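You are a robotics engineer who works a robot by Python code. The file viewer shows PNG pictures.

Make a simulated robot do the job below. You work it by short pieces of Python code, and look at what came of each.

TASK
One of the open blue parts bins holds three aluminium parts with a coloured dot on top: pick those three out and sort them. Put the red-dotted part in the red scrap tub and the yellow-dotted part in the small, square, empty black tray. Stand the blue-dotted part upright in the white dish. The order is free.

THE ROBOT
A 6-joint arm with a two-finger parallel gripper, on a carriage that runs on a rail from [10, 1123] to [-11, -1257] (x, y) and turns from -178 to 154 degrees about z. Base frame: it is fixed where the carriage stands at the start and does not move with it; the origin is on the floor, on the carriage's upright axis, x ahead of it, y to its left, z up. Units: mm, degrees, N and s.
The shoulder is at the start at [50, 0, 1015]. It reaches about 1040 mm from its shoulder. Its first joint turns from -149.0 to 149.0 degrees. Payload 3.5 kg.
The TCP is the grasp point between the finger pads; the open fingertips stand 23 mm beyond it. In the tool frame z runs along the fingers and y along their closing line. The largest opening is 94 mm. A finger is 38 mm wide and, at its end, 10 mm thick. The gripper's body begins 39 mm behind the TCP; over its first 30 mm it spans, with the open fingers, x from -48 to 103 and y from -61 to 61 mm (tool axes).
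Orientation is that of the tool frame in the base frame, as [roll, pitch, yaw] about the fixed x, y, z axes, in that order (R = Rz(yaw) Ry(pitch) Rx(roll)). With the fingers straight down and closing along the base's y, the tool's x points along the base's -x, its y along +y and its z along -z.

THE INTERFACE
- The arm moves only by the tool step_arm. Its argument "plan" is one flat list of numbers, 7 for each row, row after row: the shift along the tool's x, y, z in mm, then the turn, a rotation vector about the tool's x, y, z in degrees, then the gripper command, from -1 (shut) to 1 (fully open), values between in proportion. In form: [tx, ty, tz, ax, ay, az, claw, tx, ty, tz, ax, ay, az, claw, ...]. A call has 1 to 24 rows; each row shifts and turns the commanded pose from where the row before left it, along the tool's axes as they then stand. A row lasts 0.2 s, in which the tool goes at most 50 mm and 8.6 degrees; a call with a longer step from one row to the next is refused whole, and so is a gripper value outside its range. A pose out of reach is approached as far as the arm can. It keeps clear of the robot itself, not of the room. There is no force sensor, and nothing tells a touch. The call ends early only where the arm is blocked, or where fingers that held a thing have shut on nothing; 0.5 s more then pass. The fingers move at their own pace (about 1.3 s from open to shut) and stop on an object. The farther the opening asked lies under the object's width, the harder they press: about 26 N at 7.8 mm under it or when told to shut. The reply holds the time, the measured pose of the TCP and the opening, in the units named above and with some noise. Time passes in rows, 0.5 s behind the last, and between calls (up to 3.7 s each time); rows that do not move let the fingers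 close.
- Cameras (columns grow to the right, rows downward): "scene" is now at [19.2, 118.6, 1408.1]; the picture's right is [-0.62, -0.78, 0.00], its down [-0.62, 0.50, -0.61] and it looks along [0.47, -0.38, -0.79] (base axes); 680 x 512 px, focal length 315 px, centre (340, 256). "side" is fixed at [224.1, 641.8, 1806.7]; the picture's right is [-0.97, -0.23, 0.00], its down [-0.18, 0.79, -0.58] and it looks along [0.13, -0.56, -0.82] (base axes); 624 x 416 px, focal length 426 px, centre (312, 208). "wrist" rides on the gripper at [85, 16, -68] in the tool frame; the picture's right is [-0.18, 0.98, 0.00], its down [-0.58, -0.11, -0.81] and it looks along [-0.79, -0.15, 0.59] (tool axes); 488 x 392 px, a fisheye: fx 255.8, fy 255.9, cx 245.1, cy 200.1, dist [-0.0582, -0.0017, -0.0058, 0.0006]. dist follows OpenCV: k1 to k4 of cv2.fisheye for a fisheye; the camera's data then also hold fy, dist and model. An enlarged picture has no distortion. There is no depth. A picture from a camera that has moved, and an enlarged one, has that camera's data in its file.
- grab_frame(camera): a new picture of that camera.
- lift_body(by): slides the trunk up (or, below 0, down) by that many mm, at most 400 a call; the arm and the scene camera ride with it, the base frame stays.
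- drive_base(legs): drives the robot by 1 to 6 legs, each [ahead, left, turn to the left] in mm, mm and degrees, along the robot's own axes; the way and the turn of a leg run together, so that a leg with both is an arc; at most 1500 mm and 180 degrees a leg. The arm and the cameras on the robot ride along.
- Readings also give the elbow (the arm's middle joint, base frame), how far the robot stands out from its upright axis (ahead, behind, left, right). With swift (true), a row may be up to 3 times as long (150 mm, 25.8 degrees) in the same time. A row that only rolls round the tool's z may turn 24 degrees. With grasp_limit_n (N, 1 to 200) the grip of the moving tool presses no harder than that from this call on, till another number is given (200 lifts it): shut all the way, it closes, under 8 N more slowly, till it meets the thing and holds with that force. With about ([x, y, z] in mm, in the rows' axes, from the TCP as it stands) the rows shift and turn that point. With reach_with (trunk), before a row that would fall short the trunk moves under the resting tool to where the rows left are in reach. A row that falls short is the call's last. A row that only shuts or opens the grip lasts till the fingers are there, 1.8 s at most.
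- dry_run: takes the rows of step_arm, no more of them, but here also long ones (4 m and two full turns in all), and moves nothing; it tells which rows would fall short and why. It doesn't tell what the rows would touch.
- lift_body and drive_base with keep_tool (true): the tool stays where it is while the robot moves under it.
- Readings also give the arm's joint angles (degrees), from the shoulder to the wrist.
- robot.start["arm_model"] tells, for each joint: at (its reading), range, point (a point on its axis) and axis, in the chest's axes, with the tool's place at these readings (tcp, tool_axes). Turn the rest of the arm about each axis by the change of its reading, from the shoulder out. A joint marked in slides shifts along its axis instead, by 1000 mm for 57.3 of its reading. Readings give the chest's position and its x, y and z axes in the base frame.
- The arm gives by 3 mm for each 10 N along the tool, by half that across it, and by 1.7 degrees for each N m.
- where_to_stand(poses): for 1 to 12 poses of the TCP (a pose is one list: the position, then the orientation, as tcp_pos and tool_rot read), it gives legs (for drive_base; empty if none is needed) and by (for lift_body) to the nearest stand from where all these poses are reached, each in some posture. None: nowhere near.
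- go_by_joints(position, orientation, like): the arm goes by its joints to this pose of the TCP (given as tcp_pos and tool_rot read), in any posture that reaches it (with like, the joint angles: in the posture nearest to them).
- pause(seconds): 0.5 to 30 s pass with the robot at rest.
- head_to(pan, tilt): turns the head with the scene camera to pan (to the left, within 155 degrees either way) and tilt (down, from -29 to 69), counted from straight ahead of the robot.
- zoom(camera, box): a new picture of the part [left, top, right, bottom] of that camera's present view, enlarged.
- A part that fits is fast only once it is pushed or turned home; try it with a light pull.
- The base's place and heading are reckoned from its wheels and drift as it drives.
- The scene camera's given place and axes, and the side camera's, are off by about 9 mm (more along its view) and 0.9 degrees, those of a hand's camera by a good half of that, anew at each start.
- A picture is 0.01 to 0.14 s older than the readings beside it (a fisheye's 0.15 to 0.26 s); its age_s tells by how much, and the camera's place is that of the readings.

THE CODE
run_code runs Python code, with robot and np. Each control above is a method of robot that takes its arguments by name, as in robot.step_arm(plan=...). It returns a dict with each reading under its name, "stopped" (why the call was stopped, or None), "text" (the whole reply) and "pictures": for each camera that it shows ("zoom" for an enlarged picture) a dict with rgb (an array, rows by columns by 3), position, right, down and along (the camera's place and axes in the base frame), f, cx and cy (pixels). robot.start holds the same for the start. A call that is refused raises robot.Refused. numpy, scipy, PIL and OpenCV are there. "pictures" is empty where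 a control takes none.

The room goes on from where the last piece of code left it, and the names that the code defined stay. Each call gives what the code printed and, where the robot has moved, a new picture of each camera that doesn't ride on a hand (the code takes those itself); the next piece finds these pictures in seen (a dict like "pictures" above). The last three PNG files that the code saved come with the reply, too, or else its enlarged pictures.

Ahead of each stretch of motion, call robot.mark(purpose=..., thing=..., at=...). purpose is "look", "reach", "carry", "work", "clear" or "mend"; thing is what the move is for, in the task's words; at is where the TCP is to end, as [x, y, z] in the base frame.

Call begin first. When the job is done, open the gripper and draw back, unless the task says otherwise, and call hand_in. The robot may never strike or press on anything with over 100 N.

Request:
begin()

```text
The code runs in /workdir/runs/start0.
t: 0.0
tcp_pos: [588.4, 176.9, 843.1]
tool_rot: [180.0, 0.0, 180.0]
gripper_width: 94.1
joint angles: [-18.1, 0.0, 4.7, 4.7, 0.0, -90.0, 18.1]
elbow: [491.0, 146.1, 1015.3]
trunk travel left (down, up): [-540.0, 430.0]
robot x, y, heading: [1.9, 0.2, 0.0]
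stands out: [635.0, 219.0, 1334.0, 1468.0]
chest position: [0.2, -0.2, 1015.0]
chest axes: [[1.0, 0.0, 0.0], [0.0, 1.0, 0.0], [0.0, 0.0, 1.0]]
head pan, tilt: [-38.7, 52.6]
at 0 s; pictures: scene, side
```

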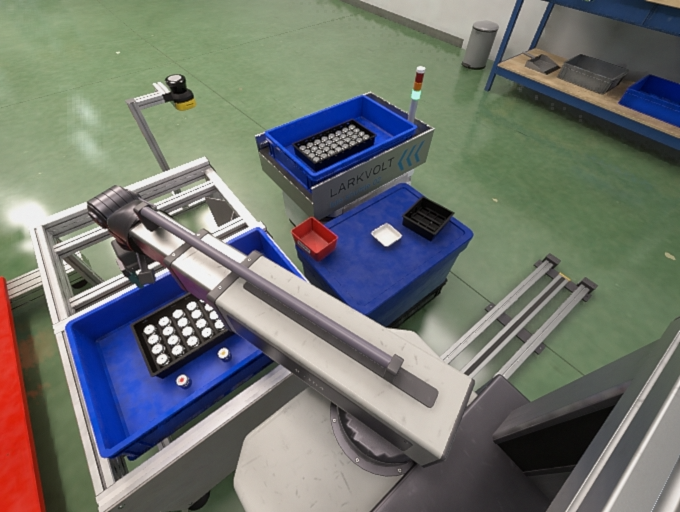

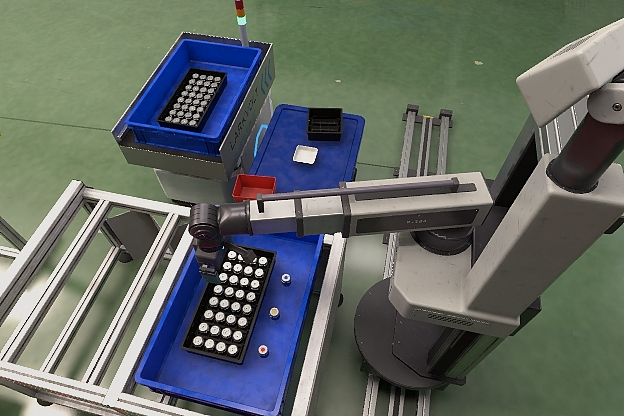

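```python
from PIL import Image
import json
print({k:v for k,v in robot.start.items() if k not in('pictures',)})
for k,p in robot.start['pictures'].items():
    print(k,{a:b for a,b in p.items() if a!='rgb'})
def save(p,name):
    Image.fromarray(np.asarray(p['rgb']).astype('uint8')).save(name)
def zoom(cam,box,name=None):
    r=robot.zoom(camera=cam,box=box); p=r['pictures']['zoom']
    if name: save(p,name)
    return p
z1=zoom('side',[225,260,335,370],'z1.png')
z2=zoom('scene',[160,320,260,400],'z2.png')
w0=robot.grab_frame(camera='wrist')['pictures']['wrist']; save(w0,'w0.png')
for p in (z1,z2,w0): print(p['rgb'].shape,{a:b for a,b in p.items() if a!='rgb'})
```

```text
{'stopped': None, 'text': 't: 0.0\ntcp_pos: [588.4, 176.9, 843.1]\ntool_rot: [180.0, 0.0, 180.0]\ngripper_width: 94.1\njoint angles: [-18.1, 0.0, 4.7, 4.7, 0.0, -90.0, 18.1]\nelbow: [491.0, 146.1, 1015.3]\ntrunk travel left (down, up): [-540.0, 430.0]\nrobot x, y, heading: [1.9, 0.2, 0.0]\nstands out: [635.0, 219.0, 1334.0, 1468.0]\nchest position: [0.2, -0.2, 1015.0]\nchest axes: [[1.0, 0.0, 0.0], [0.0, 1.0, 0.0], [0.0, 0.0, 1.0]]\nhead pan, tilt: [-38.7, 52.6]', 't': 0.0, 'tcp_pos': [588.4, 176.9, 843.1], 'tool_rot': [180.0, 0.0, 180.0], 'gripper_width': 94.1, 'joint angles': [-18.1, 0.0, 4.7, 4.7, 0.0, -90.0, 18.1], 'elbow': [491.0, 146.1, 1015.3], 'trunk travel left (down, up)': [-540.0, 430.0], 'robot x, y, heading': [1.9, 0.2, 0.0], 'stands out': [635.0, 219.0, 1334.0, 1468.0], 'chest position': [0.2, -0.2, 1015.0], 'chest axes': [[1.0, 0.0, 0.0], [0.0, 1.0, 0.0], [0.0, 0.0, 1.0]], 'head pan, tilt': [-38.7, 52.6], 'arm_model': {'at': [-18.12, 0.0, 4.73, 4.73, 0.01, -89.98, 18.1], 'range': [[-147.0, 147.0], [0.0, 0.0], [0.0, 14.0], [0.0, 14.0], [-164.0, 164.0], [-115.0, 115.0], [-172.0, 172.0]],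 'point': [[50.0, 0.0, -110.0], [50.0, 0.0, 0.0], [394.6, 112.7, 0.0], [492.0, 144.6, 0.0], [492.0, 144.6, 0.0], [587.1, 175.7, 0.0], [587.1, 175.7, -65.0]], 'axis': [[0.0, 0.0, -1.0], [0.0, 0.0, 0.0], [0.9504, 0.311, 0.0], [0.9504, 0.311, 0.0], [0.9504, 0.311, 0.0], [0.311, -0.9504, -0.0002], [0.0003, 0.0003, -1.0]], 'slides': [False, False, True, True, False, False, False], 'tcp': [587.1, 175.8, -172.0], 'tool_axes': [[-1.0, -0.0003, -0.0003], [-0.0002, 1.0, 0.0003], [0.0003, 0.0003, -1.0]]}}
scene {'position': array([  19.2,  118.6, 1408.1]), 'right': array([-0.6248, -0.7808,  0.    ]), 'down': array([-0.6206,  0.4966, -0.6068]), 'along': array([ 0.4738, -0.3791, -0.7949]), 'f': 314.8, 'cx': 340.0, 'cy': 256.0, 'age_s': 0.021}
wrist {'position': array([501.9, 193.1, 911.9]), 'right': array([1.831e-01, 9.831e-01, 2.000e-04]), 'down': array([ 0.5818, -0.1085,  0.806 ]), 'along': array([ 0.7925, -0.1475, -0.5918]), 'f': 255.8, 'cx': 245.1, 'cy': 200.1, 'fy': 255.9, 'dist': array([-0.0582, -0.0017, -0.0058,  0.0006]), 'model': 'fisheye', 'age_s': 0.195}
side {'position': array([ 224.1,  641.8, 1806.7]), 'right': array([-0.9742, -0.2258,  0.    ]), 'down': array([-0.1842,  0.7946, -0.5785]), 'along': array([ 0.1306, -0.5636, -0.8157]), 'f': 426.4, 'cx': 312.0, 'cy': 208.0, 'age_s': 0.106}
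(416, 624, 3) {'position': array([ 224.1,  641.8, 1806.7]), 'right': array([-0.9742, -0.2258,  0.    ]), 'down': array([-0.1842,  0.7946, -0.5785]), 'along': array([ 0.1306, -0.5636, -0.8157]), 'f': 1612.5, 'cx': 433.0, 'cy': -196.7, 'age_s': 0.106}
(512, 680, 3) {'position': array([  19.2,  118.6, 1408.1]), 'right': array([-0.6248, -0.7808,  0.    ]), 'down': array([-0.6206,  0.4966, -0.6068]), 'along': array([ 0.4738, -0.3791, -0.7949]), 'f': 2014.7, 'cx': 1172.0, 'cy': -409.6, 'age_s': 0.021}
(392, 488, 3) {'position': array([501.9, 193.1, 911.9]), 'right': array([1.831e-01, 9.831e-01, 2.000e-04]), 'down': array([ 0.5818, -0.1085,  0.806 ]), 'along': array([ 0.7925, -0.1475, -0.5918]), 'f': 255.8, 'cx': 245.1, 'cy': 200.1, 'fy': 255.9, 'dist': array([-0.0582, -0.0017, -0.0058,  0.0006]), 'model': 'fisheye', 'age_s': 0.195}
at 0 s; pictures: z1.png, z2.png, w0.png
```

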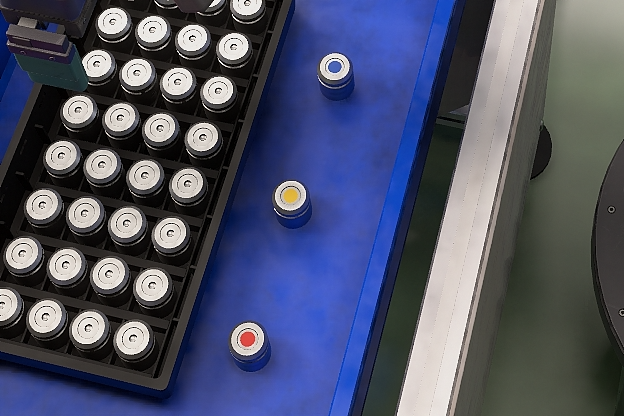

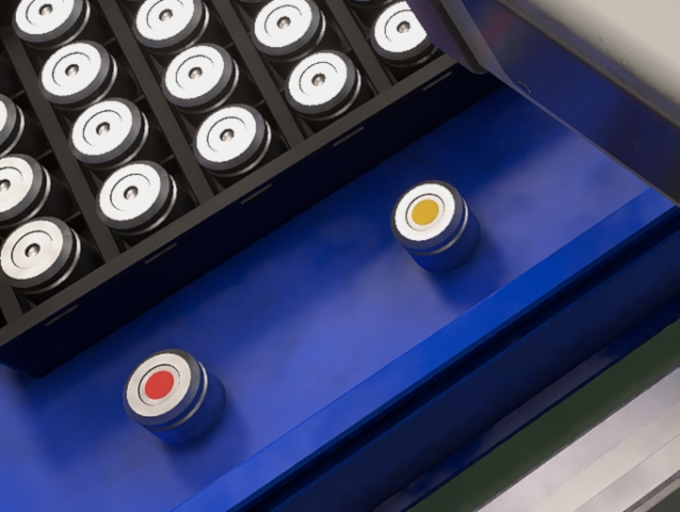

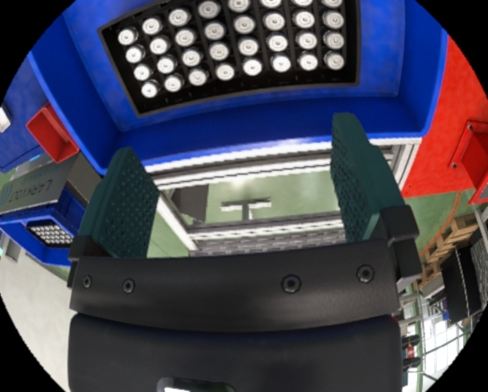

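```python
z3=zoom('side',[220,95,370,205],'z3.png')
z4=zoom('scene',[280,180,480,300],'z4.png')
z5=zoom('side',[120,220,360,416],'z5.png')
```

```text
at 0 s; pictures: z3.png, z4.png, z5.png
```

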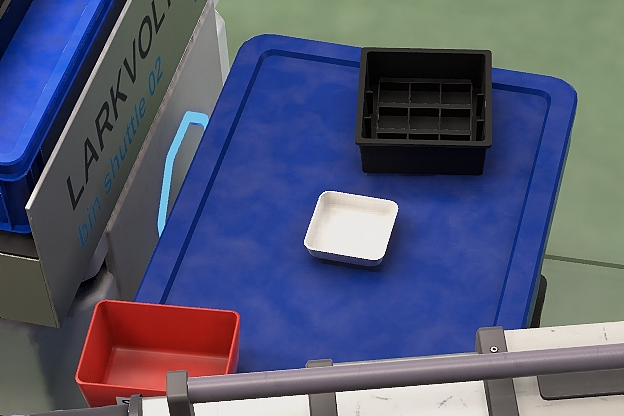

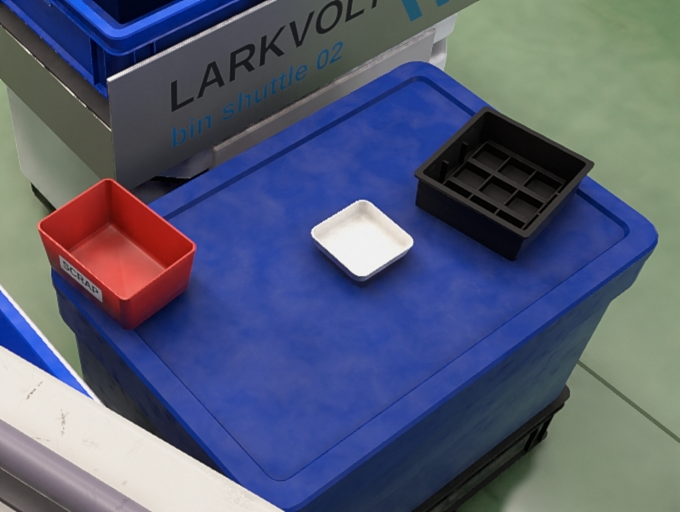

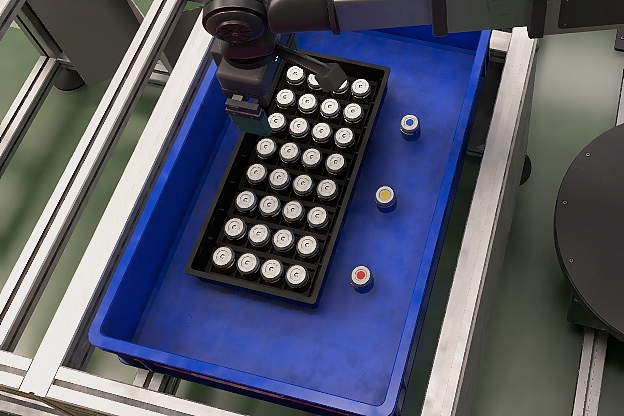

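```python
zt1=zoom('side',[296,100,356,145],'a.png')
zt2=zoom('scene',[392,190,462,245],'b.png')
zd2=zoom('scene',[362,215,412,255],'c.png')
def ray(p,u,v):
    if p.get('model')=='fisheye':
        import cv2
        K=np.array([[p['f'],0,p['cx']],[0,p['fy'],p['cy']],[0,0,1]])
        x,y=cv2.fisheye.undistortPoints(np.array([[[u,v]]],float),K,np.array(p['dist'],float))[0,0]
    else:
        x=(u-p['cx'])/p['f']; y=(v-p['cy'])/p['f']
    d=np.array(p['right'])*x+np.array(p['down'])*y+np.array(p['along'])
    return np.array(p['position'],float), d/np.linalg.norm(d)
def tri(*rs):
    A=np.zeros((3,3));b=np.zeros(3)
    for o,d in rs:
        M=np.eye(3)-np.outer(d,d);A+=M;b+=M@o
    X=np.linalg.solve(A,b)
    return X.round(1),[round(float(np.linalg.norm(np.cross(X-o,d))),1) for o,d in rs]
def onz(r,z):
    o,d=r; return (o+d*(z-o[2])/d[2]).round(1)
print('red',tri(ray(z1,247.5,339),ray(z2,159.5,384.5)))
print('yel',tri(ray(z1,290.5,196),ray(z2,425.5,212.5)))
```

```text
red (array([457.5, 295.9, 556.1]), [10.0, 10.0])
yel (array([455.4, 178.6, 558.4]), [8.9, 8.9])
at 0 s; pictures: a.png, b.png, c.png
```

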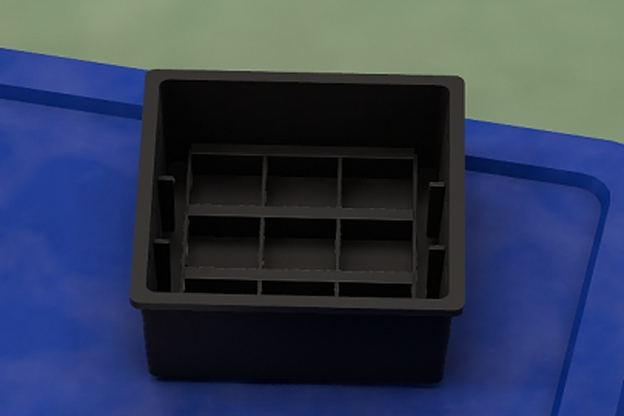

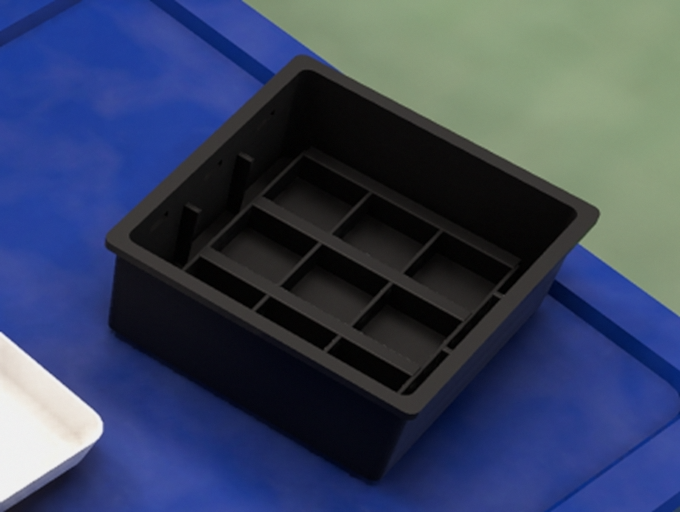

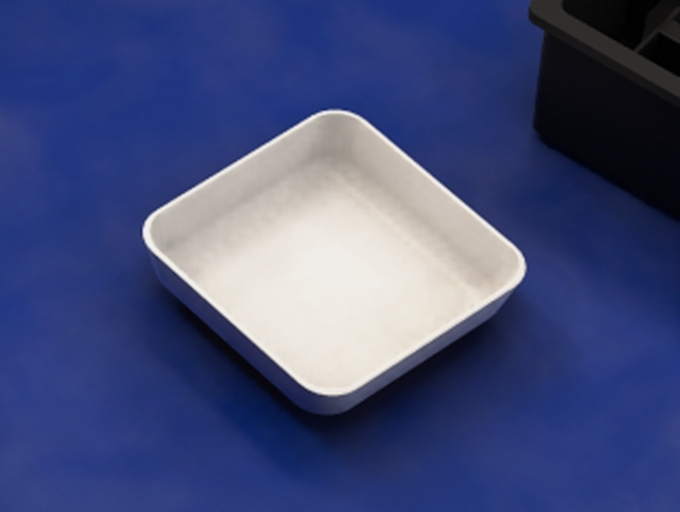

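```python
zd1=zoom('side',[286,138,328,170],'a.png')
zr1=zoom('side',[226,166,286,208],'b.png')
zr2=zoom('scene',[280,208,350,264],'c.png')
# tray outer rim corners
for n,a,b in [('far+x',(146,69),(302,53)),('far-x',(464,76),(602,210)),('near-x',(465,311),(413,418)),('near+x',(129,302),(103,243))]:
    print(n,tri(ray(zt1,*a),ray(zt2,*b)))
```

```text
far+x (array([ 563.3, -745.9,  546.5]), [1.0, 1.0])
far-x (array([ 414.2, -757.1,  561.3]), [1.8, 1.8])
near-x (array([ 385.5, -606.6,  564. ]), [0.3, 0.3])
near+x (array([ 535.2, -594.6,  547.5]), [0.4, 0.4])
at 0 s; pictures: a.png, b.png, c.png
```

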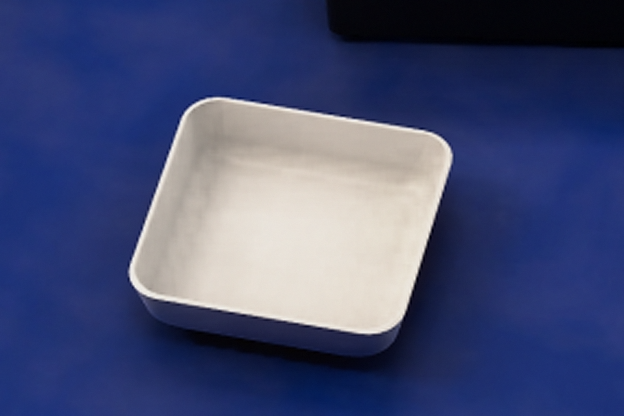

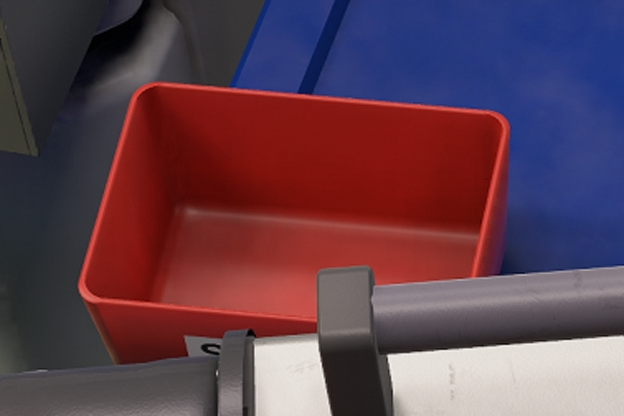

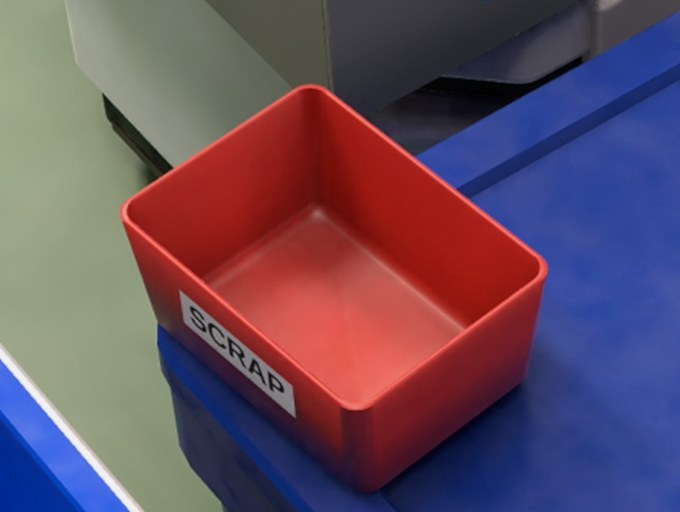

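```python
g1=zoom('side',[175,240,305,370],'a.png')
g2=zoom('scene',[120,285,250,395],'b.png')
g3=zoom('wrist',[95,0,375,130],'c.png')
print({a:b for a,b in g3.items() if a!='rgb'}, g3['rgb'].shape)
```

```text
{'position': array([501.9, 193.1, 911.9]), 'right': array([1.831e-01, 9.831e-01, 2.000e-04]), 'down': array([ 0.5818, -0.1085,  0.806 ]), 'along': array([ 0.7925, -0.1475, -0.5918]), 'f': 256.4, 'cx': 271.8, 'cy': 461.2, 'age_s': 0.195} (488, 488, 3)
at 0 s; pictures: a.png, b.png, c.png
```

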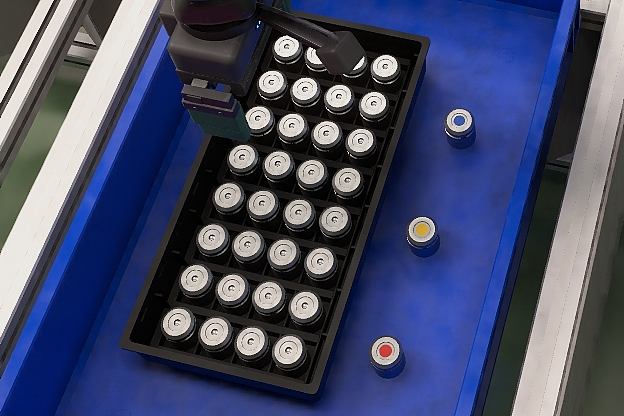

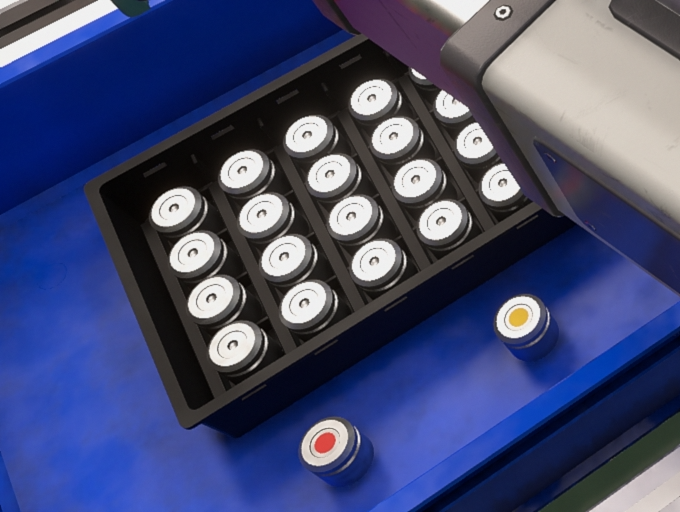

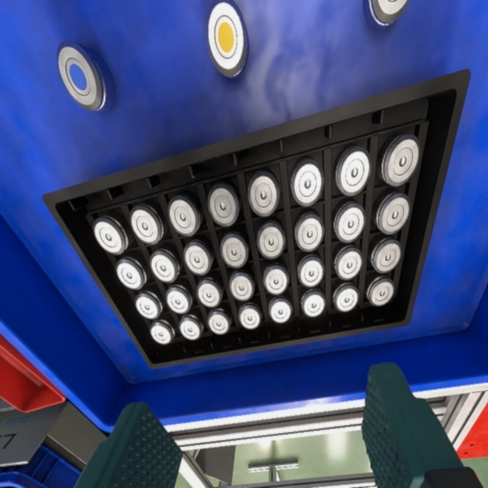

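```python
import cv2
from scipy import ndimage as ndi
def blobs(p,th=140,amin=100,amax=5000):
    im=np.asarray(p['rgb']).astype(int)
    m=im.min(2)>th
    m=ndi.binary_fill_holes(ndi.binary_closing(m,iterations=1))
    m=ndi.binary_opening(m,iterations=3)
    l,n=ndi.label(m); out=[]
    for i in range(1,n+1):
        ys,xs=np.nonzero(l==i)
        if amin<len(xs)<amax: out.append((round(xs.mean()+0.5,1),round(ys.mean()+0.5,1),len(xs)))
    return out
for g in (g1,g2,g3): print([tuple(map(float,b)) for b in blobs(g,130)]);print()
```

```text
[(24.2, 44.6, 1195.0), (34.6, 67.7, 2104.0), (83.7, 38.1, 125.0), (286.5, 46.5, 403.0), (77.0, 50.8, 122.0), (312.6, 56.2, 141.0), (385.1, 66.1, 425.0), (271.3, 81.9, 432.0), (304.9, 88.9, 435.0), (338.6, 96.1, 437.0), (373.6, 103.4, 447.0), (258.1, 117.7, 431.0), (459.3, 120.5, 451.0), (291.8, 125.4, 460.0), (326.3, 132.8, 464.0), (360.6, 140.5, 463.0), (242.1, 156.8, 477.0), (277.6, 163.4, 474.0), (311.4, 172.1, 487.0), (347.5, 180.0, 486.0), (227.7, 195.5, 494.0), (262.0, 203.0, 499.0), (298.3, 212.2, 508.0), (334.4, 219.2, 511.0), (421.8, 229.5, 521.0), (211.6, 237.2, 523.0), (247.4, 244.1, 530.0), (283.0, 252.5, 528.0), (320.1, 261.2, 550.0), (194.6, 278.2, 558.0), (231.4, 287.9, 566.0), (268.0, 295.5, 579.0), (304.7, 305.4, 580.0), (177.0, 322.2, 592.0), (214.4, 331.9, 601.0), (250.7, 341.5, 604.0), (288.5, 350.2, 612.0), (385.5, 350.9, 608.0)]

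[(7.6, 5.6, 109.0), (55.8, 30.8, 2035.0), (467.5, 18.7, 1503.0), (502.7, 11.9, 123.0), (371.7, 97.4, 1116.0), (449.8, 106.2, 572.0), (306.9, 134.2, 1163.0), (393.0, 135.7, 1165.0), (473.7, 142.2, 914.0), (242.3, 169.5, 1229.0), (330.0, 173.4, 1249.0), (415.4, 178.6, 1226.0), (499.5, 184.0, 998.0), (174.0, 207.5, 1289.0), (261.7, 213.3, 1317.0), (351.0, 215.5, 1301.0), (440.6, 220.4, 1291.0), (192.8, 252.4, 1362.0), (284.1, 255.8, 1378.0), (373.9, 260.7, 1354.0), (211.2, 297.7, 1428.0), (304.0, 302.5, 1430.0), (518.3, 317.2, 1412.0), (232.4, 344.5, 1499.0), (324.6, 442.9, 1630.0), (649.4, 489.7, 2819.0)]

[(271.1, 10.1, 109.0), (391.1, 6.9, 254.0), (225.8, 35.9, 1868.0), (77.6, 76.2, 1467.0), (401.6, 162.0, 1047.0), (354.6, 172.3, 940.0), (307.9, 183.7, 864.0), (263.8, 194.9, 771.0), (222.9, 206.2, 681.0), (394.9, 215.0, 700.0), (182.7, 217.1, 668.0), (350.9, 224.0, 674.0), (144.8, 226.3, 650.0), (310.0, 234.0, 606.0), (108.9, 237.8, 620.0), (271.3, 241.8, 555.0), (234.2, 252.0, 505.0), (387.3, 257.4, 524.0), (196.9, 259.5, 511.0), (349.6, 264.9, 497.0), (163.1, 267.9, 484.0), (129.1, 275.5, 468.0), (311.5, 273.2, 465.0), (276.2, 281.4, 428.0), (241.5, 287.9, 397.0), (382.0, 293.4, 383.0), (208.6, 294.9, 388.0), (177.4, 301.5, 377.0), (347.1, 299.8, 378.0), (146.8, 307.2, 363.0), (314.0, 305.5, 365.0), (280.6, 311.8, 343.0), (249.9, 318.3, 317.0), (218.4, 323.7, 299.0), (189.8, 329.5, 299.0), (160.7, 334.0, 291.0), (459.9, 408.9, 2010.0), (274.5, 413.3, 1963.0), (189.6, 475.2, 335.0)]
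at 0 s; pictures: none, as the robot has not moved
```

```python
from scipy.optimize import least_squares
from scipy.spatial.transform import Rotation as Ro
OBS=[]  # cam, pic, name, u, v, sigma(px)
def ob(cam,p,name,u,v,s=1.0):
    OBS.append((cam,{k:x for k,x in p.items() if k!='rgb'},name,u,v,s))
side_g=[[(288.5,350.2),(250.7,341.5),(214.4,331.9),(177,322.2)],[(304.7,305.4),(268,295.5),(231.4,287.9),(194.6,278.2)],[(320.1,261.2),(283,252.5),(247.4,244.1),(211.6,237.2)],[(334.4,219.2),(298.3,212.2),(262,203),(227.7,195.5)],[(347.5,180),(311.4,172.1),(277.6,163.4),(242.1,156.8)],[(360.6,140.5),(326.3,132.8),(291.8,125.4),None],[(373.6,103.4),(338.6,96.1),(304.9,88.9),(271.3,81.9)],[(385.1,66.1),None,None,(286.5,46.5)]]
scene_g=[[(232.4,344.5),(211.2,297.7),(192.8,252.4),(174,207.5)],[(304,302.5),(284.1,255.8),(261.7,213.3),(242.3,169.5)],[(373.9,260.7),(351,215.5),(330,173.4),(306.9,134.2)],[(440.6,220.4),(415.4,178.6),(393,135.7),(371.7,97.4)]]
wr_g=[[(401.6,162),(394.9,215),(387.3,257.4),(382,293.4)],[(354.6,172.3),(350.9,224),(349.6,264.9),(347.1,299.8)],[(307.9,183.7),(310,234),(311.5,273.2),(314,305.5)],[(263.8,194.9),(271.3,241.8),(276.2,281.4),(280.6,311.8)],[(222.9,206.2),(234.2,252),(241.5,287.9),(249.9,318.3)],[(182.7,217.1),(196.9,259.5),(208.6,294.9),(218.4,323.7)],[(144.8,226.3),(163.1,267.9),(177.4,301.5),(189.8,329.5)],[(108.9,237.8),(129.1,275.5),(146.8,307.2),(160.7,334)]]
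for cam,p,G in (('side',g1,side_g),('scene',g2,scene_g),('wrist',g3,wr_g)):
    for i,row in enumerate(G):
        for j,uv in enumerate(row):
            if uv: ob(cam,p,f'grid_{i}{j}',*uv,0.6)
ob('side',g1,'part_red',385.5,350.9,.6);ob('side',g1,'part_yel',421.8,229.5,.6);ob('side',g1,'part_blue',459.3,120.5,.6)
ob('scene',g2,'part_red',324.6,442.9,.6);ob('scene',g2,'part_yel',518.3,317.2,.6)
ob('wrist',g3,'part_yel',226.3,37.5,1);ob('wrist',g3,'part_blue',78,77,1)
for n,a,b in [('a',(146,69),(302,53)),('b',(464,76),(602,210)),('c',(465,311),(413,418)),('d',(129,302),(103,243))]:
    ob('side',zt1,'tray_'+n,*a,3);ob('scene',zt2,'tray_'+n,*b,3)
for n,a,b in [('a',(192,153),(303,155)),('b',(266,155),(369,193)),('c',(339,157),(440,232)),('d',(415,158),(516,270)),('e',(264,207),(332,231)),('f',(339,208),(405,271)),('g',(262,218),(320,243)),('h',(338,219),(392,283)),('i',(260,268),(281,284)),('j',(337,270),(354,328))]:
    ob('side',zt1,'div_'+n,*a,2.5);ob('scene',zt2,'div_'+n,*b,2.5)
for n,a,b in [('a',(197,100),(335,110)),('b',(448,141),(525,264)),('c',(394,330),(332,394)),('d',(132,285),(144,230))]:
    ob('side',zd1,'dish_'+n,*a,5);ob('scene',zd2,'dish_'+n,*b,5)
for n,a,b in [('a',(141,87),(310,86)),('b',(507,116),(546,267)),('d',(82,295),(122,212))]:
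    ob('side',zr1,'tub_'+n,*a,4);ob('scene',zr2,'tub_'+n,*b,4)
LEVEL={'grid':0.5,'part':0.5,'tray':0.7,'div':1,'dish':0.7,'tub':3}
FIXED={}
CAMS=['side','scene','wrist']
SIG={'side':(0.55,5,8),'scene':(0.55,5,8),'wrist':(0.3,3,4.5)}
def axes(p):
    M=np.array([p['right'],p['down'],p['along']],float).T
    U,_,Vt=np.linalg.svd(M); return U@Vt
def corr(p,c):
    M=axes(p); q=dict(p)
    M2=M@Ro.from_rotvec(np.radians(c[:3])).as_matrix()
    q['position']=np.array(p['position'],float)+M@c[3:]
    q['right'],q['down'],q['along']=M2.T
    return q
def proj(p,X):
    d=np.array(X,float)-p['position']
    x,y,z=d@p['right'],d@p['down'],d@p['along']
    if p.get('model')=='fisheye':
        r=np.hypot(x,y);th=np.arctan2(r,z);k=p['dist']
        td=th*(1+k[0]*th**2+k[1]*th**4+k[2]*th**6+k[3]*th**8)
        return np.stack([p['cx']+p['f']*td*x/r,p['cy']+p['fy']*td*y/r],-1)
    return np.stack([p['cx']+p['f']*x/z,p['cy']+p['f']*y/z],-1)
CAL={c:np.zeros(6) for c in CAMS};PT={}
def bundle(show=True):
    names=sorted({o[2] for o in OBS if o[2] not in FIXED})
    X0=[]
    for n in names:
        rs=[ray(corr(o[1],CAL[o[0]]),o[3],o[4]) for o in OBS if o[2]==n]
        X0.append(PT.get(n, tri(*rs)[0] if len(rs)>1 else onz(rs[0],550)))
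    idx={n:i for i,n in enumerate(names)}
    pics={};
    for k,o in enumerate(OBS):
        key=(o[0],tuple(o[1]['position']),tuple(o[1]['along']),o[1]['f'],o[1]['cx'],o[1]['cy'])
        pics.setdefault(key,[]).append(o)
    nc=len(CAMS)
    def res(x):
        C={c:x[6*i:6*i+6] for i,c in enumerate(CAMS)};P=x[6*nc:].reshape(-1,3);r=[]
        for key,os in pics.items():
            q=corr(os[0][1],C[key[0]])
            XX=np.array([FIXED[o[2]] if o[2] in FIXED else P[idx[o[2]]] for o in os])
            r.append(((proj(q,XX)-np.array([o[3:5] for o in os]))/np.array([[o[5]] for o in os])).ravel())
        for c in CAMS:
            a,b,d=SIG[c]; r.append(C[c]/np.array([a,a,a,b,b,d]))
        for g,s in LEVEL.items():
            zz=np.array([P[idx[n],2] for n in names if n.startswith(g+'_')])
            if len(zz): r.append((zz-zz.mean())/s)
        return np.concatenate(r)
    s=least_squares(res,np.concatenate([CAL[c] for c in CAMS]+X0),x_scale='jac')
    cov=np.linalg.pinv(s.jac.T@s.jac);sd=np.sqrt(np.diag(cov))
    for i,c in enumerate(CAMS): CAL[c]=s.x[6*i:6*i+6]; print(c,CAL[c].round(2),sd[6*i:6*i+6].round(2))
    for n,i in idx.items():
        PT[n]=s.x[6*nc+3*i:6*nc+3*i+3]
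        if show and (not n.startswith('grid') or n[-2:] in('00','03','70','73')): print(n,PT[n].round(1),sd[6*nc+3*i:6*nc+3*i+3].round(1))
    print('rms',np.sqrt((s.fun**2).mean()))
bundle()
```

```text
side [ 0.32 -0.29  0.48 -1.96 -2.97  9.11] [0.19 0.2  0.24 4.07 4.   6.56]
scene [ 0.28  0.24 -0.46  3.77  0.45 -9.35] [0.21 0.21 0.22 3.46 3.78 4.53]
wrist [ 0.06  0.08  0.12  1.95 -0.32  0.99] [0.27 0.24 0.22 2.68 2.7  4.18]
dish_a [ 575.3 -576.3  497.1] [5.9 8.6 7.8]
dish_b [ 492.5 -576.7  497.1] [5.5 8.6 7.8]
dish_c [ 491.5 -494.7  497. ] [5.3 7.8 7.8]
dish_d [ 575.4 -495.   497. ] [5.7 7.9 7.8]
div_a [ 555.6 -771.3  490. ] [ 6.4 11.   8.6]
div_b [ 520.5 -776.8  490. ] [ 6.2 11.   8.6]
div_c [ 485.1 -783.3  489.9] [ 6.1 11.1  8.6]
div_d [ 448.9 -791.2  489.8] [ 6.  11.2  8.6]
div_e [ 514.  -743.9  489.9] [ 6.1 10.7  8.6]
div_f [ 478.2 -751.   489.7] [ 6.  10.7  8.6]
div_g [ 512.9 -735.1  489.9] [ 6.1 10.6  8.6]
div_h [ 477.  -741.9  489.8] [ 5.9 10.6  8.6]
div_i [ 506.5 -702.4  489.8] [ 6.  10.2  8.6]
div_j [ 469.9 -708.5  489.6] [ 5.8 10.3  8.6]
grid_00 [551.1 308.3 552.1] [4.1 3.1 5.3]
grid_03 [659.8 306.6 552.3] [4.6 3.3 5.3]
grid_70 [549.3   8.3 552.3] [4.2 3.7 5.3]
grid_73 [656.2   8.3 552.3] [4.7 3.8 5.3]
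part_blue [458.7  49.1 547.2] [3.9 3.5 5.4]
part_red [465.2 288.3 547.2] [3.9 3.1 5.4]
part_yel [464.5 169.1 547.2] [3.8 3.1 5.3]
tray_a [ 580.4 -785.4  526.2] [ 6.5 11.1  8.3]
tray_b [ 431.5 -812.5  526.3] [ 5.9 11.4  8.3]
tray_c [ 402.2 -656.9  526.3] [5.4 9.7 8.3]
tray_d [ 551.6 -629.5  526.2] [6.  9.5 8.3]
tub_a [ 749.5 -335.6  543.1] [6.2 6.4 7. ]
tub_b [ 606.7 -350.9  544.3] [5.4 6.4 7. ]
tub_d [ 738.6 -234.1  542.8] [5.9 5.6 6.9]
rms 0.2679281880888886
at 0 s; pictures: none, as the robot has not moved
```

```python
h1=zoom('scene',[168,366,202,396],'a.png')
h2=zoom('side',[180,195,280,295],'b.png')
h3=zoom('scene',[40,180,330,480],'c.png')
```

```text
at 0 s; pictures: a.png, b.png, c.png
```

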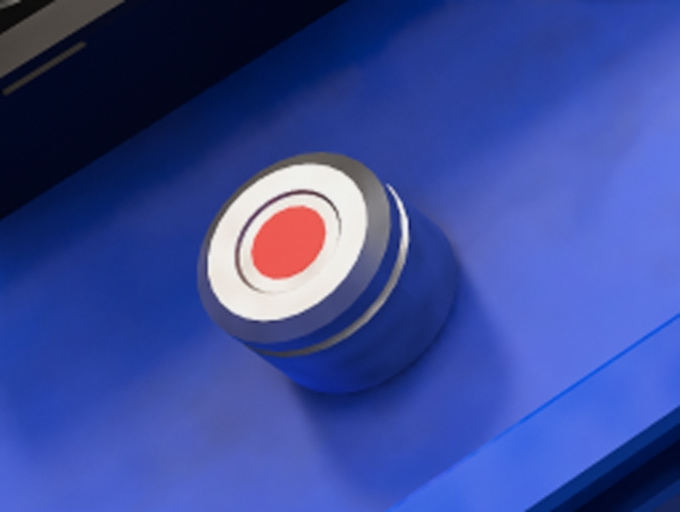

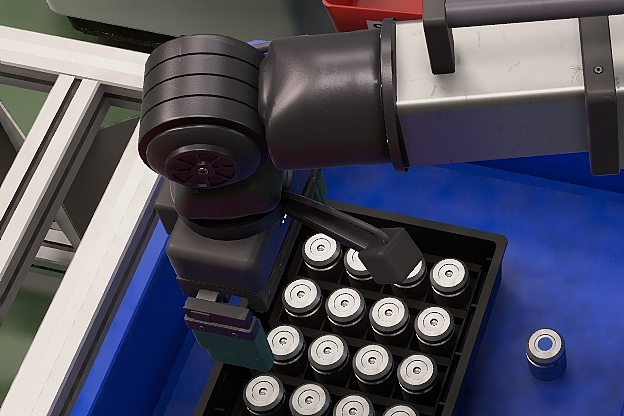

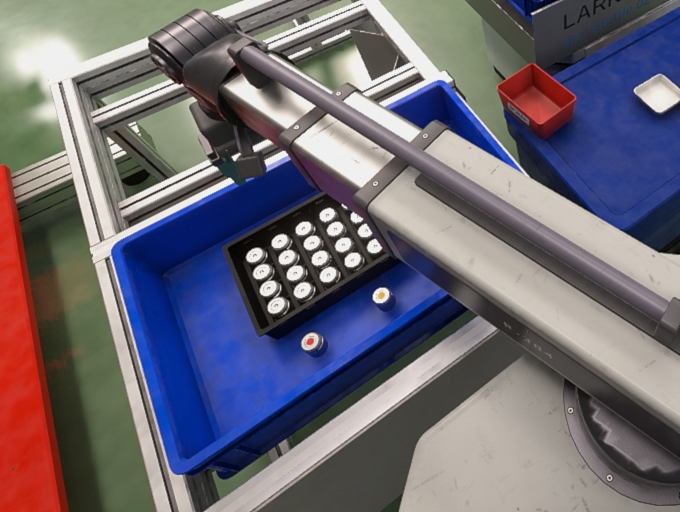

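```python
def C(cam,p): return corr(p,CAL[cam])
def R_(cam,p,u,v): return ray(C(cam,p),u,v)
print('bin +x+y',tri(R_('side',z5,90,342),R_('scene',h3,112,247)))
print('bin -x+y',tri(R_('side',z5,392,414),R_('scene',h3,175,473)))
print('bigtray -x+y',tri(R_('side',g1,317,395),R_('scene',g2,185,429),R_('wrist',g3,470,69)))
print('bigtray +x+y',tri(R_('side',g1,120,347),R_('scene',g2,83,185),R_('wrist',g3,410,324)))
print('bigtray -x-y',tri(R_('side',g1,430,37),R_('wrist',g3,43,195)))
for uv in [(382,402),(440,200),(480,35),(492,32)]: print(onz(R_('side',z5,*uv),630))
print(onz(R_('scene',h3,443,81),630))
def draw(cam,p,curves,name,scale=1):
    im=np.ascontiguousarray(np.asarray(p['rgb']).astype('uint8')); q=C(cam,p)
    if scale!=1: im=cv2.resize(im,None,fx=scale,fy=scale,interpolation=cv2.INTER_CUBIC)
    for c in curves:
        uv=proj(q,np.array(c))*scale-0.5
        cv2.polylines(im,[np.round(uv*16).astype(np.int32)],False,(0,255,0),1,cv2.LINE_AA,4)
    Image.fromarray(im).save(name)
def circ(c,r,dz=0):
    t=np.linspace(0,2*np.pi,60); return np.stack([c[0]+r*np.cos(t),c[1]+r*np.sin(t),c[2]+dz+0*t],1)
c=PT['part_red']
draw('scene',h1,[circ(c,13.5),circ(c,16,-3),circ(c,16,-32)],'a.png')
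h4=zoom('side',[252,341,276,361])
draw('side',h4,[circ(c,13.5),circ(c,16,-3),circ(c,16,-32)],'b.png')
```

```text
bin +x+y (array([755.9, 462.3, 626.1]), [1.1, 1.1])
bin -x+y (array([367.4, 459.7, 636.8]), [1.9, 1.9])
bigtray -x+y (array([510.8, 343.5, 565.4]), [0.9, 0.7, 0.3])
bigtray +x+y (array([696.5, 342.9, 569. ]), [0.8, 0.9, 0.3])
bigtray -x-y (array([509.4, -27.3, 563.8]), [1.7, 1.7])
[381.7 449.7 630. ]
[373.9 190.7 630. ]
[376.8 -76.9 630. ]
[360.1 -86.1 630. ]
[ 745.3 -124.   630. ]
at 0 s; pictures: a.png, b.png
```

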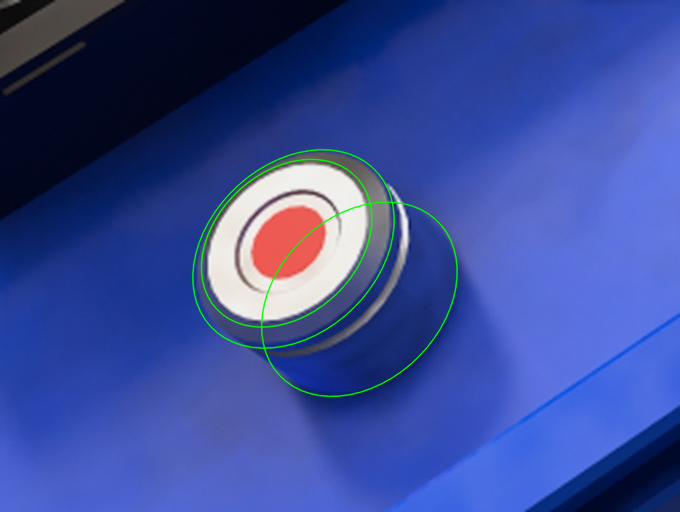

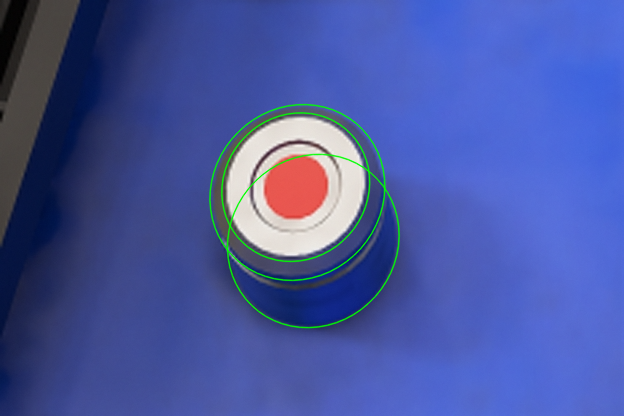

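```python
def Rdown(psi): return Ro.from_euler('xyz',[180,0,psi],degrees=True)
def rows_from(p0,R0,poses):
    out=[];p=np.array(p0,float);R=R0
    for q,Rq,g in poses:
        out+= list(R.inv().apply(np.array(q,float)-p))+list((R.inv()*Rq).as_rotvec(degrees=True))+[g]
        p=np.array(q,float);R=Rq
    return [float(x) for x in out]
p0=np.array(robot.start['tcp_pos'])
poses=[(p0+(np.array([465,288,660])-p0)*s,Rdown(180+170*s),0.3) for s in np.linspace(0,1,22)[1:]]
print(robot.dry_run(plan=rows_from(p0,Rdown(180),poses))['text'])
print(robot.dry_run(plan=[0,0,10,0,0,0,1]*20)['text'])
print(robot.where_to_stand(poses=[[465,288,545,180,0,-10],[459,49,545,180,0,-10],[672,-290,545,180,0,-60],[490,-720,545,180,0,-90]])['text'])
k1=zoom('side',[230,150,530,350],'a.png')
k2=zoom('scene',[130,200,490,512],'b.png')
```

```text
would fall short: row 1, 2, 3, 4, 5, 6, 7, 8, 9, 10, 11, 12, 13, 14, 15, 16, 17, 18, 19, 20, 21 (row 1: the arm can't take that pose from this posture; short by 11.0 mm and 7.0 degrees; no clear posture reaches the last pose from here; with reach_with the robot looks for a place from which the rows are in reach)
would fall short: row 1, 2, 3, 4, 5, 6, 7, 8, 9, 10, 11, 12, 13, 14, 15, 16, 17, 18, 19, 20 (row 1: the arm can't take that pose from this posture; short by 10.0 mm and 0.0 degrees; the last pose is in reach with the trunk moved by -200.0 mm; with reach_with the robot looks for a place from which the rows are in reach)
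legs: None
by: None
at 0 s; pictures: scene, side, a.png, b.png
```

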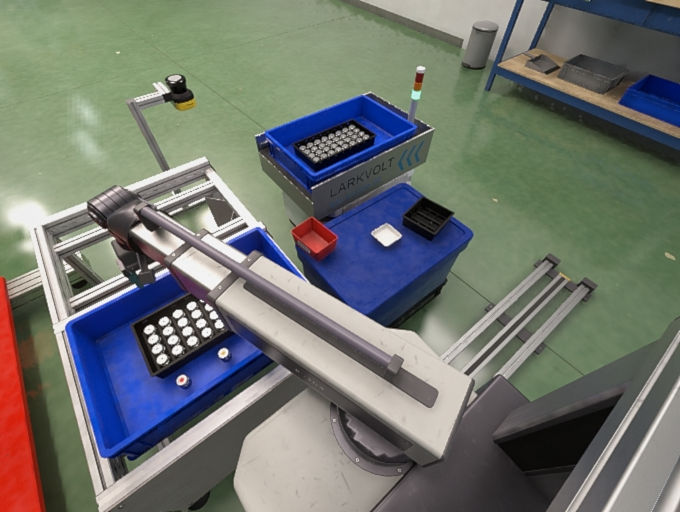

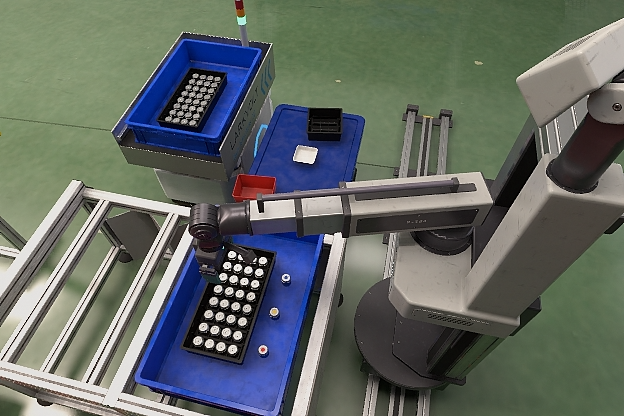

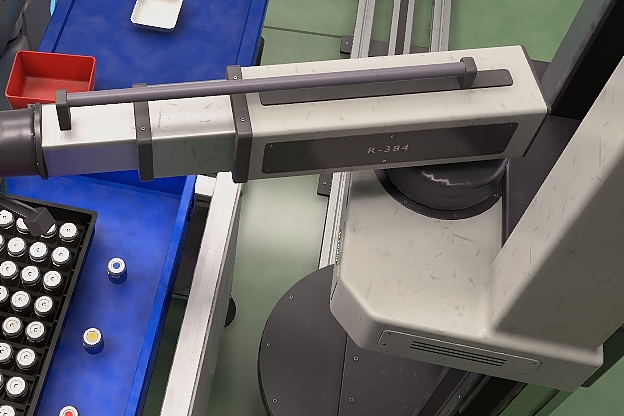

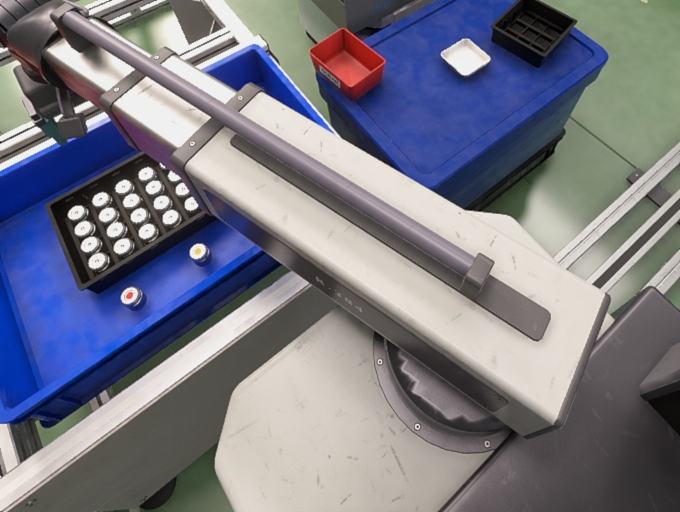

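```python
def lin(pa,psa,pb,psb,g,n): return [(np.array(pa)+(np.array(pb)-np.array(pa))*s,Rdown(psa+(psb-psa)*s),g) for s in np.linspace(0,1,n+1)[1:]]
Z=p0[2]
for tgt,ps in [([465,288,Z],350),([465,288,Z],270),([459,49,Z],345),([459,49,Z],270),([672,-290,Z],280),([533,-535,Z],270),([491,-721,Z],280),([491,-721,Z],190)]:
    print(tgt,ps,robot.dry_run(plan=rows_from(p0,Rdown(180),lin(p0,180,tgt,ps,0.3,24)))['text'])
# arm features
print('screw top collar1 near',tri(R_('side',k1,240,116),R_('scene',k2,191,145)))
print('screw top collar1 far',tri(R_('side',k1,235,74),R_('scene',k2,242,98)))
print('screw top collar2 near',tri(R_('side',k1,141,129),R_('scene',k2,117,89)))
az=np.radians(18.12);ux=np.array([np.cos(az),np.sin(az),0]);uy=np.array([-np.sin(az),np.cos(az),0])
def onside(r,w):
    o,d=r;t=(w-(o-[50,0,0])@uy)/(d@uy);X=o+t*d;return round((X-[50,0,0])@ux),round(X[2]-1015)
for n,uv in [('collar1 bottom',(240,183)),('main bottom',(262,179)),('main top',(258,139)),('sec2 bottom',(195,174)),('sec2 top',(190,137)),('collar2 bottom',(147,180)),('sec3 bottom',(90,174)),('sec3 top',(90,144))]:
    print(n,[(w,onside(R_('side',k1,*uv),w)) for w in (30,40,50,60)])
```

```text
[465, 288, np.float64(843.1)] 350 every row is in reach
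[465, 288, np.float64(843.1)] 270 every row is in reach
[459, 49, np.float64(843.1)] 345 every row is in reach
[459, 49, np.float64(843.1)] 270 every row is in reach
[672, -290, np.float64(843.1)] 280 every row is in reach
[533, -535, np.float64(843.1)] 270 every row is in reach
[491, -721, np.float64(843.1)] 280 every row is in reach
[491, -721, np.float64(843.1)] 190 every row is in reach
screw top collar1 near (array([ 281. ,  103.2, 1064.4]), [3.5, 3.5])
screw top collar1 far (array([ 296.8,   49.3, 1064.2]), [2.5, 2.5])
screw top collar2 near (array([ 380.4,  130.6, 1053.3]), [0.5, 0.5])
collar1 bottom [(30, (247, -70)), (40, (250, -53)), (50, (252, -37)), (60, (254, -20))]
main bottom [(30, (223, -65)), (40, (225, -49)), (50, (228, -32)), (60, (231, -16))]
main top [(30, (233, 16)), (40, (235, 31)), (50, (238, 46)), (60, (241, 61))]
sec2 bottom [(30, (299, -43)), (40, (300, -27)), (50, (301, -11)), (60, (303, 5))]
sec2 top [(30, (305, 30)), (40, (306, 45)), (50, (307, 59)), (60, (308, 74))]
collar2 bottom [(30, (352, -47)), (40, (352, -31)), (50, (353, -15)), (60, (353, 1))]
sec3 bottom [(30, (413, -25)), (40, (412, -9)), (50, (411, 6)), (60, (410, 22))]
sec3 top [(30, (408, 32)), (40, (407, 47)), (50, (407, 61)), (60, (406, 76))]
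at 0 s; pictures: scene, side
```

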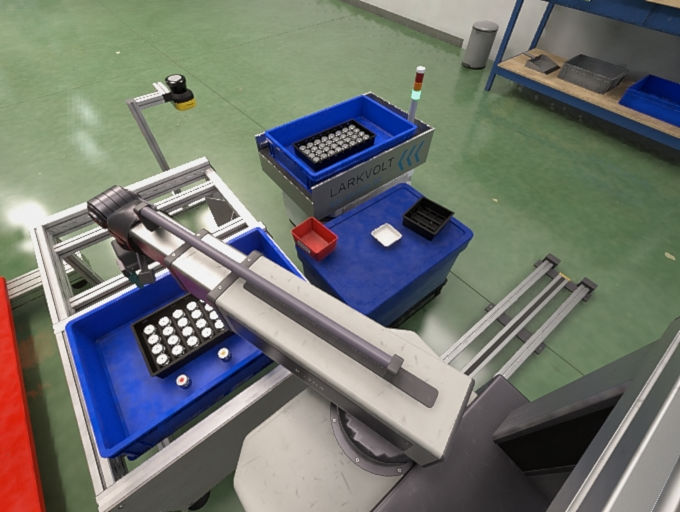

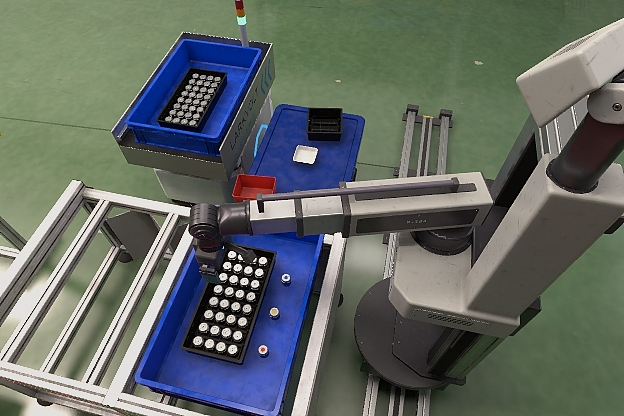

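```python
print('platform',tri(R_('side',k1,337,268),R_('scene',k2,235,392)))
print('shuttle panel corner',tri(R_('side',z3,26,208),R_('scene',z4,108,78)))
print('rack rail',[onz(R_('side',z5,*uv),z) for uv in [(535,40),(455,410)] for z in (560,620)])
ST=dict(robot.start)
def upd(r,show=True):
    global ST
    ST=r
    if show: print({k:r.get(k) for k in ('t','tcp_pos','tool_rot','gripper_width','joint angles','chest position','stopped')})
    return r
def gcmd(w): return float(np.clip(w/47-1,-1,1))
def ease(n,k):
    v=np.minimum(np.minimum(np.arange(1,n+1),np.arange(n,0,-1)),k).astype(float); return np.cumsum(v)/v.sum()
def cur(): return np.array(ST['tcp_pos'],float),Ro.from_euler('xyz',ST['tool_rot'],degrees=True)
CMD={'p':np.array([587.8,176.3]),'psi':180.0}
def plan_to(xy,psi,g,n,k=3,polar=True):
    sh=np.array([50,0.]);a=CMD['p']-sh;b=np.array(xy,float)-sh
    ra,rb=np.linalg.norm(a),np.linalg.norm(b);ta,tb=np.arctan2(a[1],a[0]),np.arctan2(b[1],b[0])
    poses=[]
    for s in ease(n,k):
        r=ra+(rb-ra)*s;t=ta+(tb-ta)*s
        q=sh+r*np.array([np.cos(t),np.sin(t)])
        poses.append(([q[0],q[1],0],Rdown(CMD['psi']+(psi-CMD['psi'])*s),g))
    return rows_from([*CMD['p'],0],Rdown(CMD['psi']),poses)
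def go(xy,psi,g,n,k=3,**kw):
    pl=plan_to(xy,psi,g,n,k)
    d=robot.dry_run(plan=pl)['text']
    assert 'every row' in d,d
    r=upd(robot.step_arm(plan=pl,**kw))
    CMD['p']=np.array(xy,float);CMD['psi']=psi
    return r
robot.mark(purpose='reach',thing='red-dotted part',at=[465,288,552])
r=go([465,288.3],350,gcmd(60),23,3)
print(r['pictures'].keys())
w1=robot.grab_frame(camera='wrist')['pictures']['wrist'];save(w1,'a.png')
```

```text
platform (array([148.3, 174.3, 913.7]), [6.8, 6.8])
shuttle panel corner (array([ 846.8, -407.7,  586.1]), [1.2, 1.2])
rack rail [array([ 297.6, -129.3,  560. ]), array([294.2, -92.4, 620. ]), array([299. , 427.4, 560. ]), array([295.5, 437.4, 620. ])]
{'t': 5.1, 'tcp_pos': [464.4, 288.2, 843.0], 'tool_rot': [179.8, -0.2, -10.0], 'gripper_width': 59.7, 'joint angles': [-34.9, 0.0, 3.0, 3.0, -0.2, -90.0, -135.1], 'chest position': [0.2, -0.2, 1015.0], 'stopped': None}
dict_keys([])
at 5 s; pictures: scene, side, a.png
```

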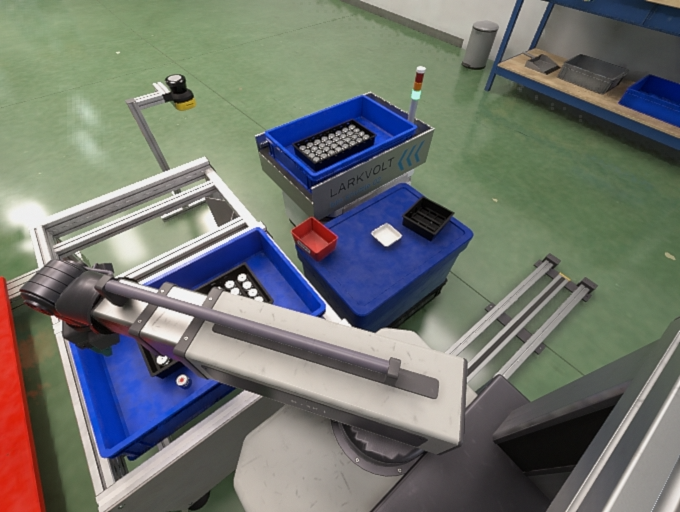

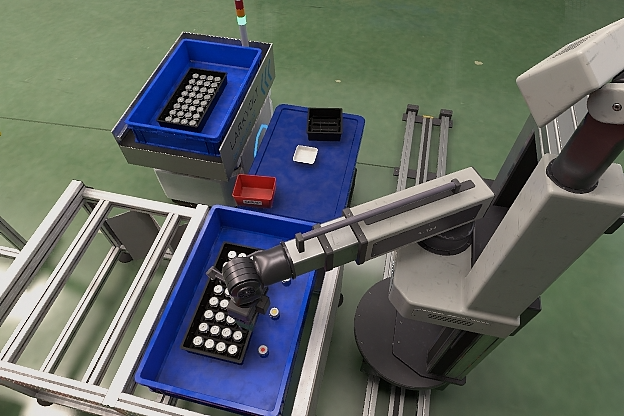

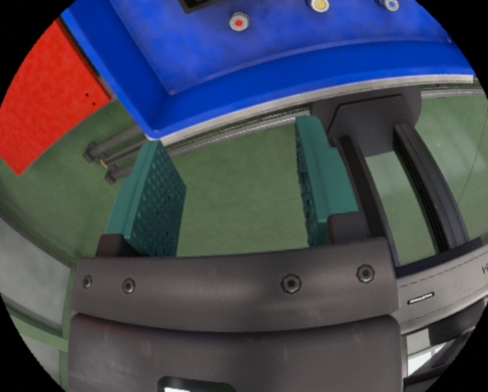

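```python
m1=zoom('wrist',[170,0,410,60],'a.png')
m2=zoom('side',[196,165,356,245],'b.png')
m3=zoom('scene',[240,210,400,335],'c.png')
print({a:b for a,b in m1.items() if a!='rgb'})
for n in ('part_red','part_yel','part_blue','grid_00','grid_10','grid_20','grid_01'): print(n,proj(C('wrist',m1),PT[n]).round(1),proj(C('wrist',w1),PT[n]).round(1))
print([tuple(map(float,b)) for b in blobs(m1,110)])
```

```text
{'position': array([544.1, 257.4, 911.1]), 'right': array([-0.3521, -0.936 ,  0.0032]), 'down': array([-0.5558,  0.2119,  0.8039]), 'along': array([-0.7531,  0.2812, -0.5948]), 'f': 289.1, 'cx': 122.1, 'cy': 557.2, 'age_s': 0.191}
part_red [116.8 311.2] [241.3  25.1]
part_yel [244.9 250.1] [322.4   6.7]
part_blue [410.2 180.3] [393.2   6.3]
grid_00 [ 51.6 191. ] [203.3 -16.9]
grid_10 [103.1 160.8] [234.2 -26.9]
grid_20 [161.3 124.8] [266.4 -34.8]
grid_01 [ 22.5 110.1] [192.8 -34.9]
[(140.3, 22.5, 1800.0), (292.8, 30.6, 2455.0), (367.7, 7.6, 341.0), (75.8, 55.2, 2825.0), (222.1, 69.9, 2677.0), (17.8, 97.8, 2296.0), (156.5, 112.5, 2252.0), (98.1, 149.6, 1919.0), (410.4, 169.4, 1685.0), (46.7, 180.9, 1696.0), (242.8, 243.3, 1076.0), (113.5, 306.1, 702.0), (442.9, 379.7, 1200.0), (150.1, 467.8, 607.0)]
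at 5 s; pictures: a.png, b.png, c.png
```

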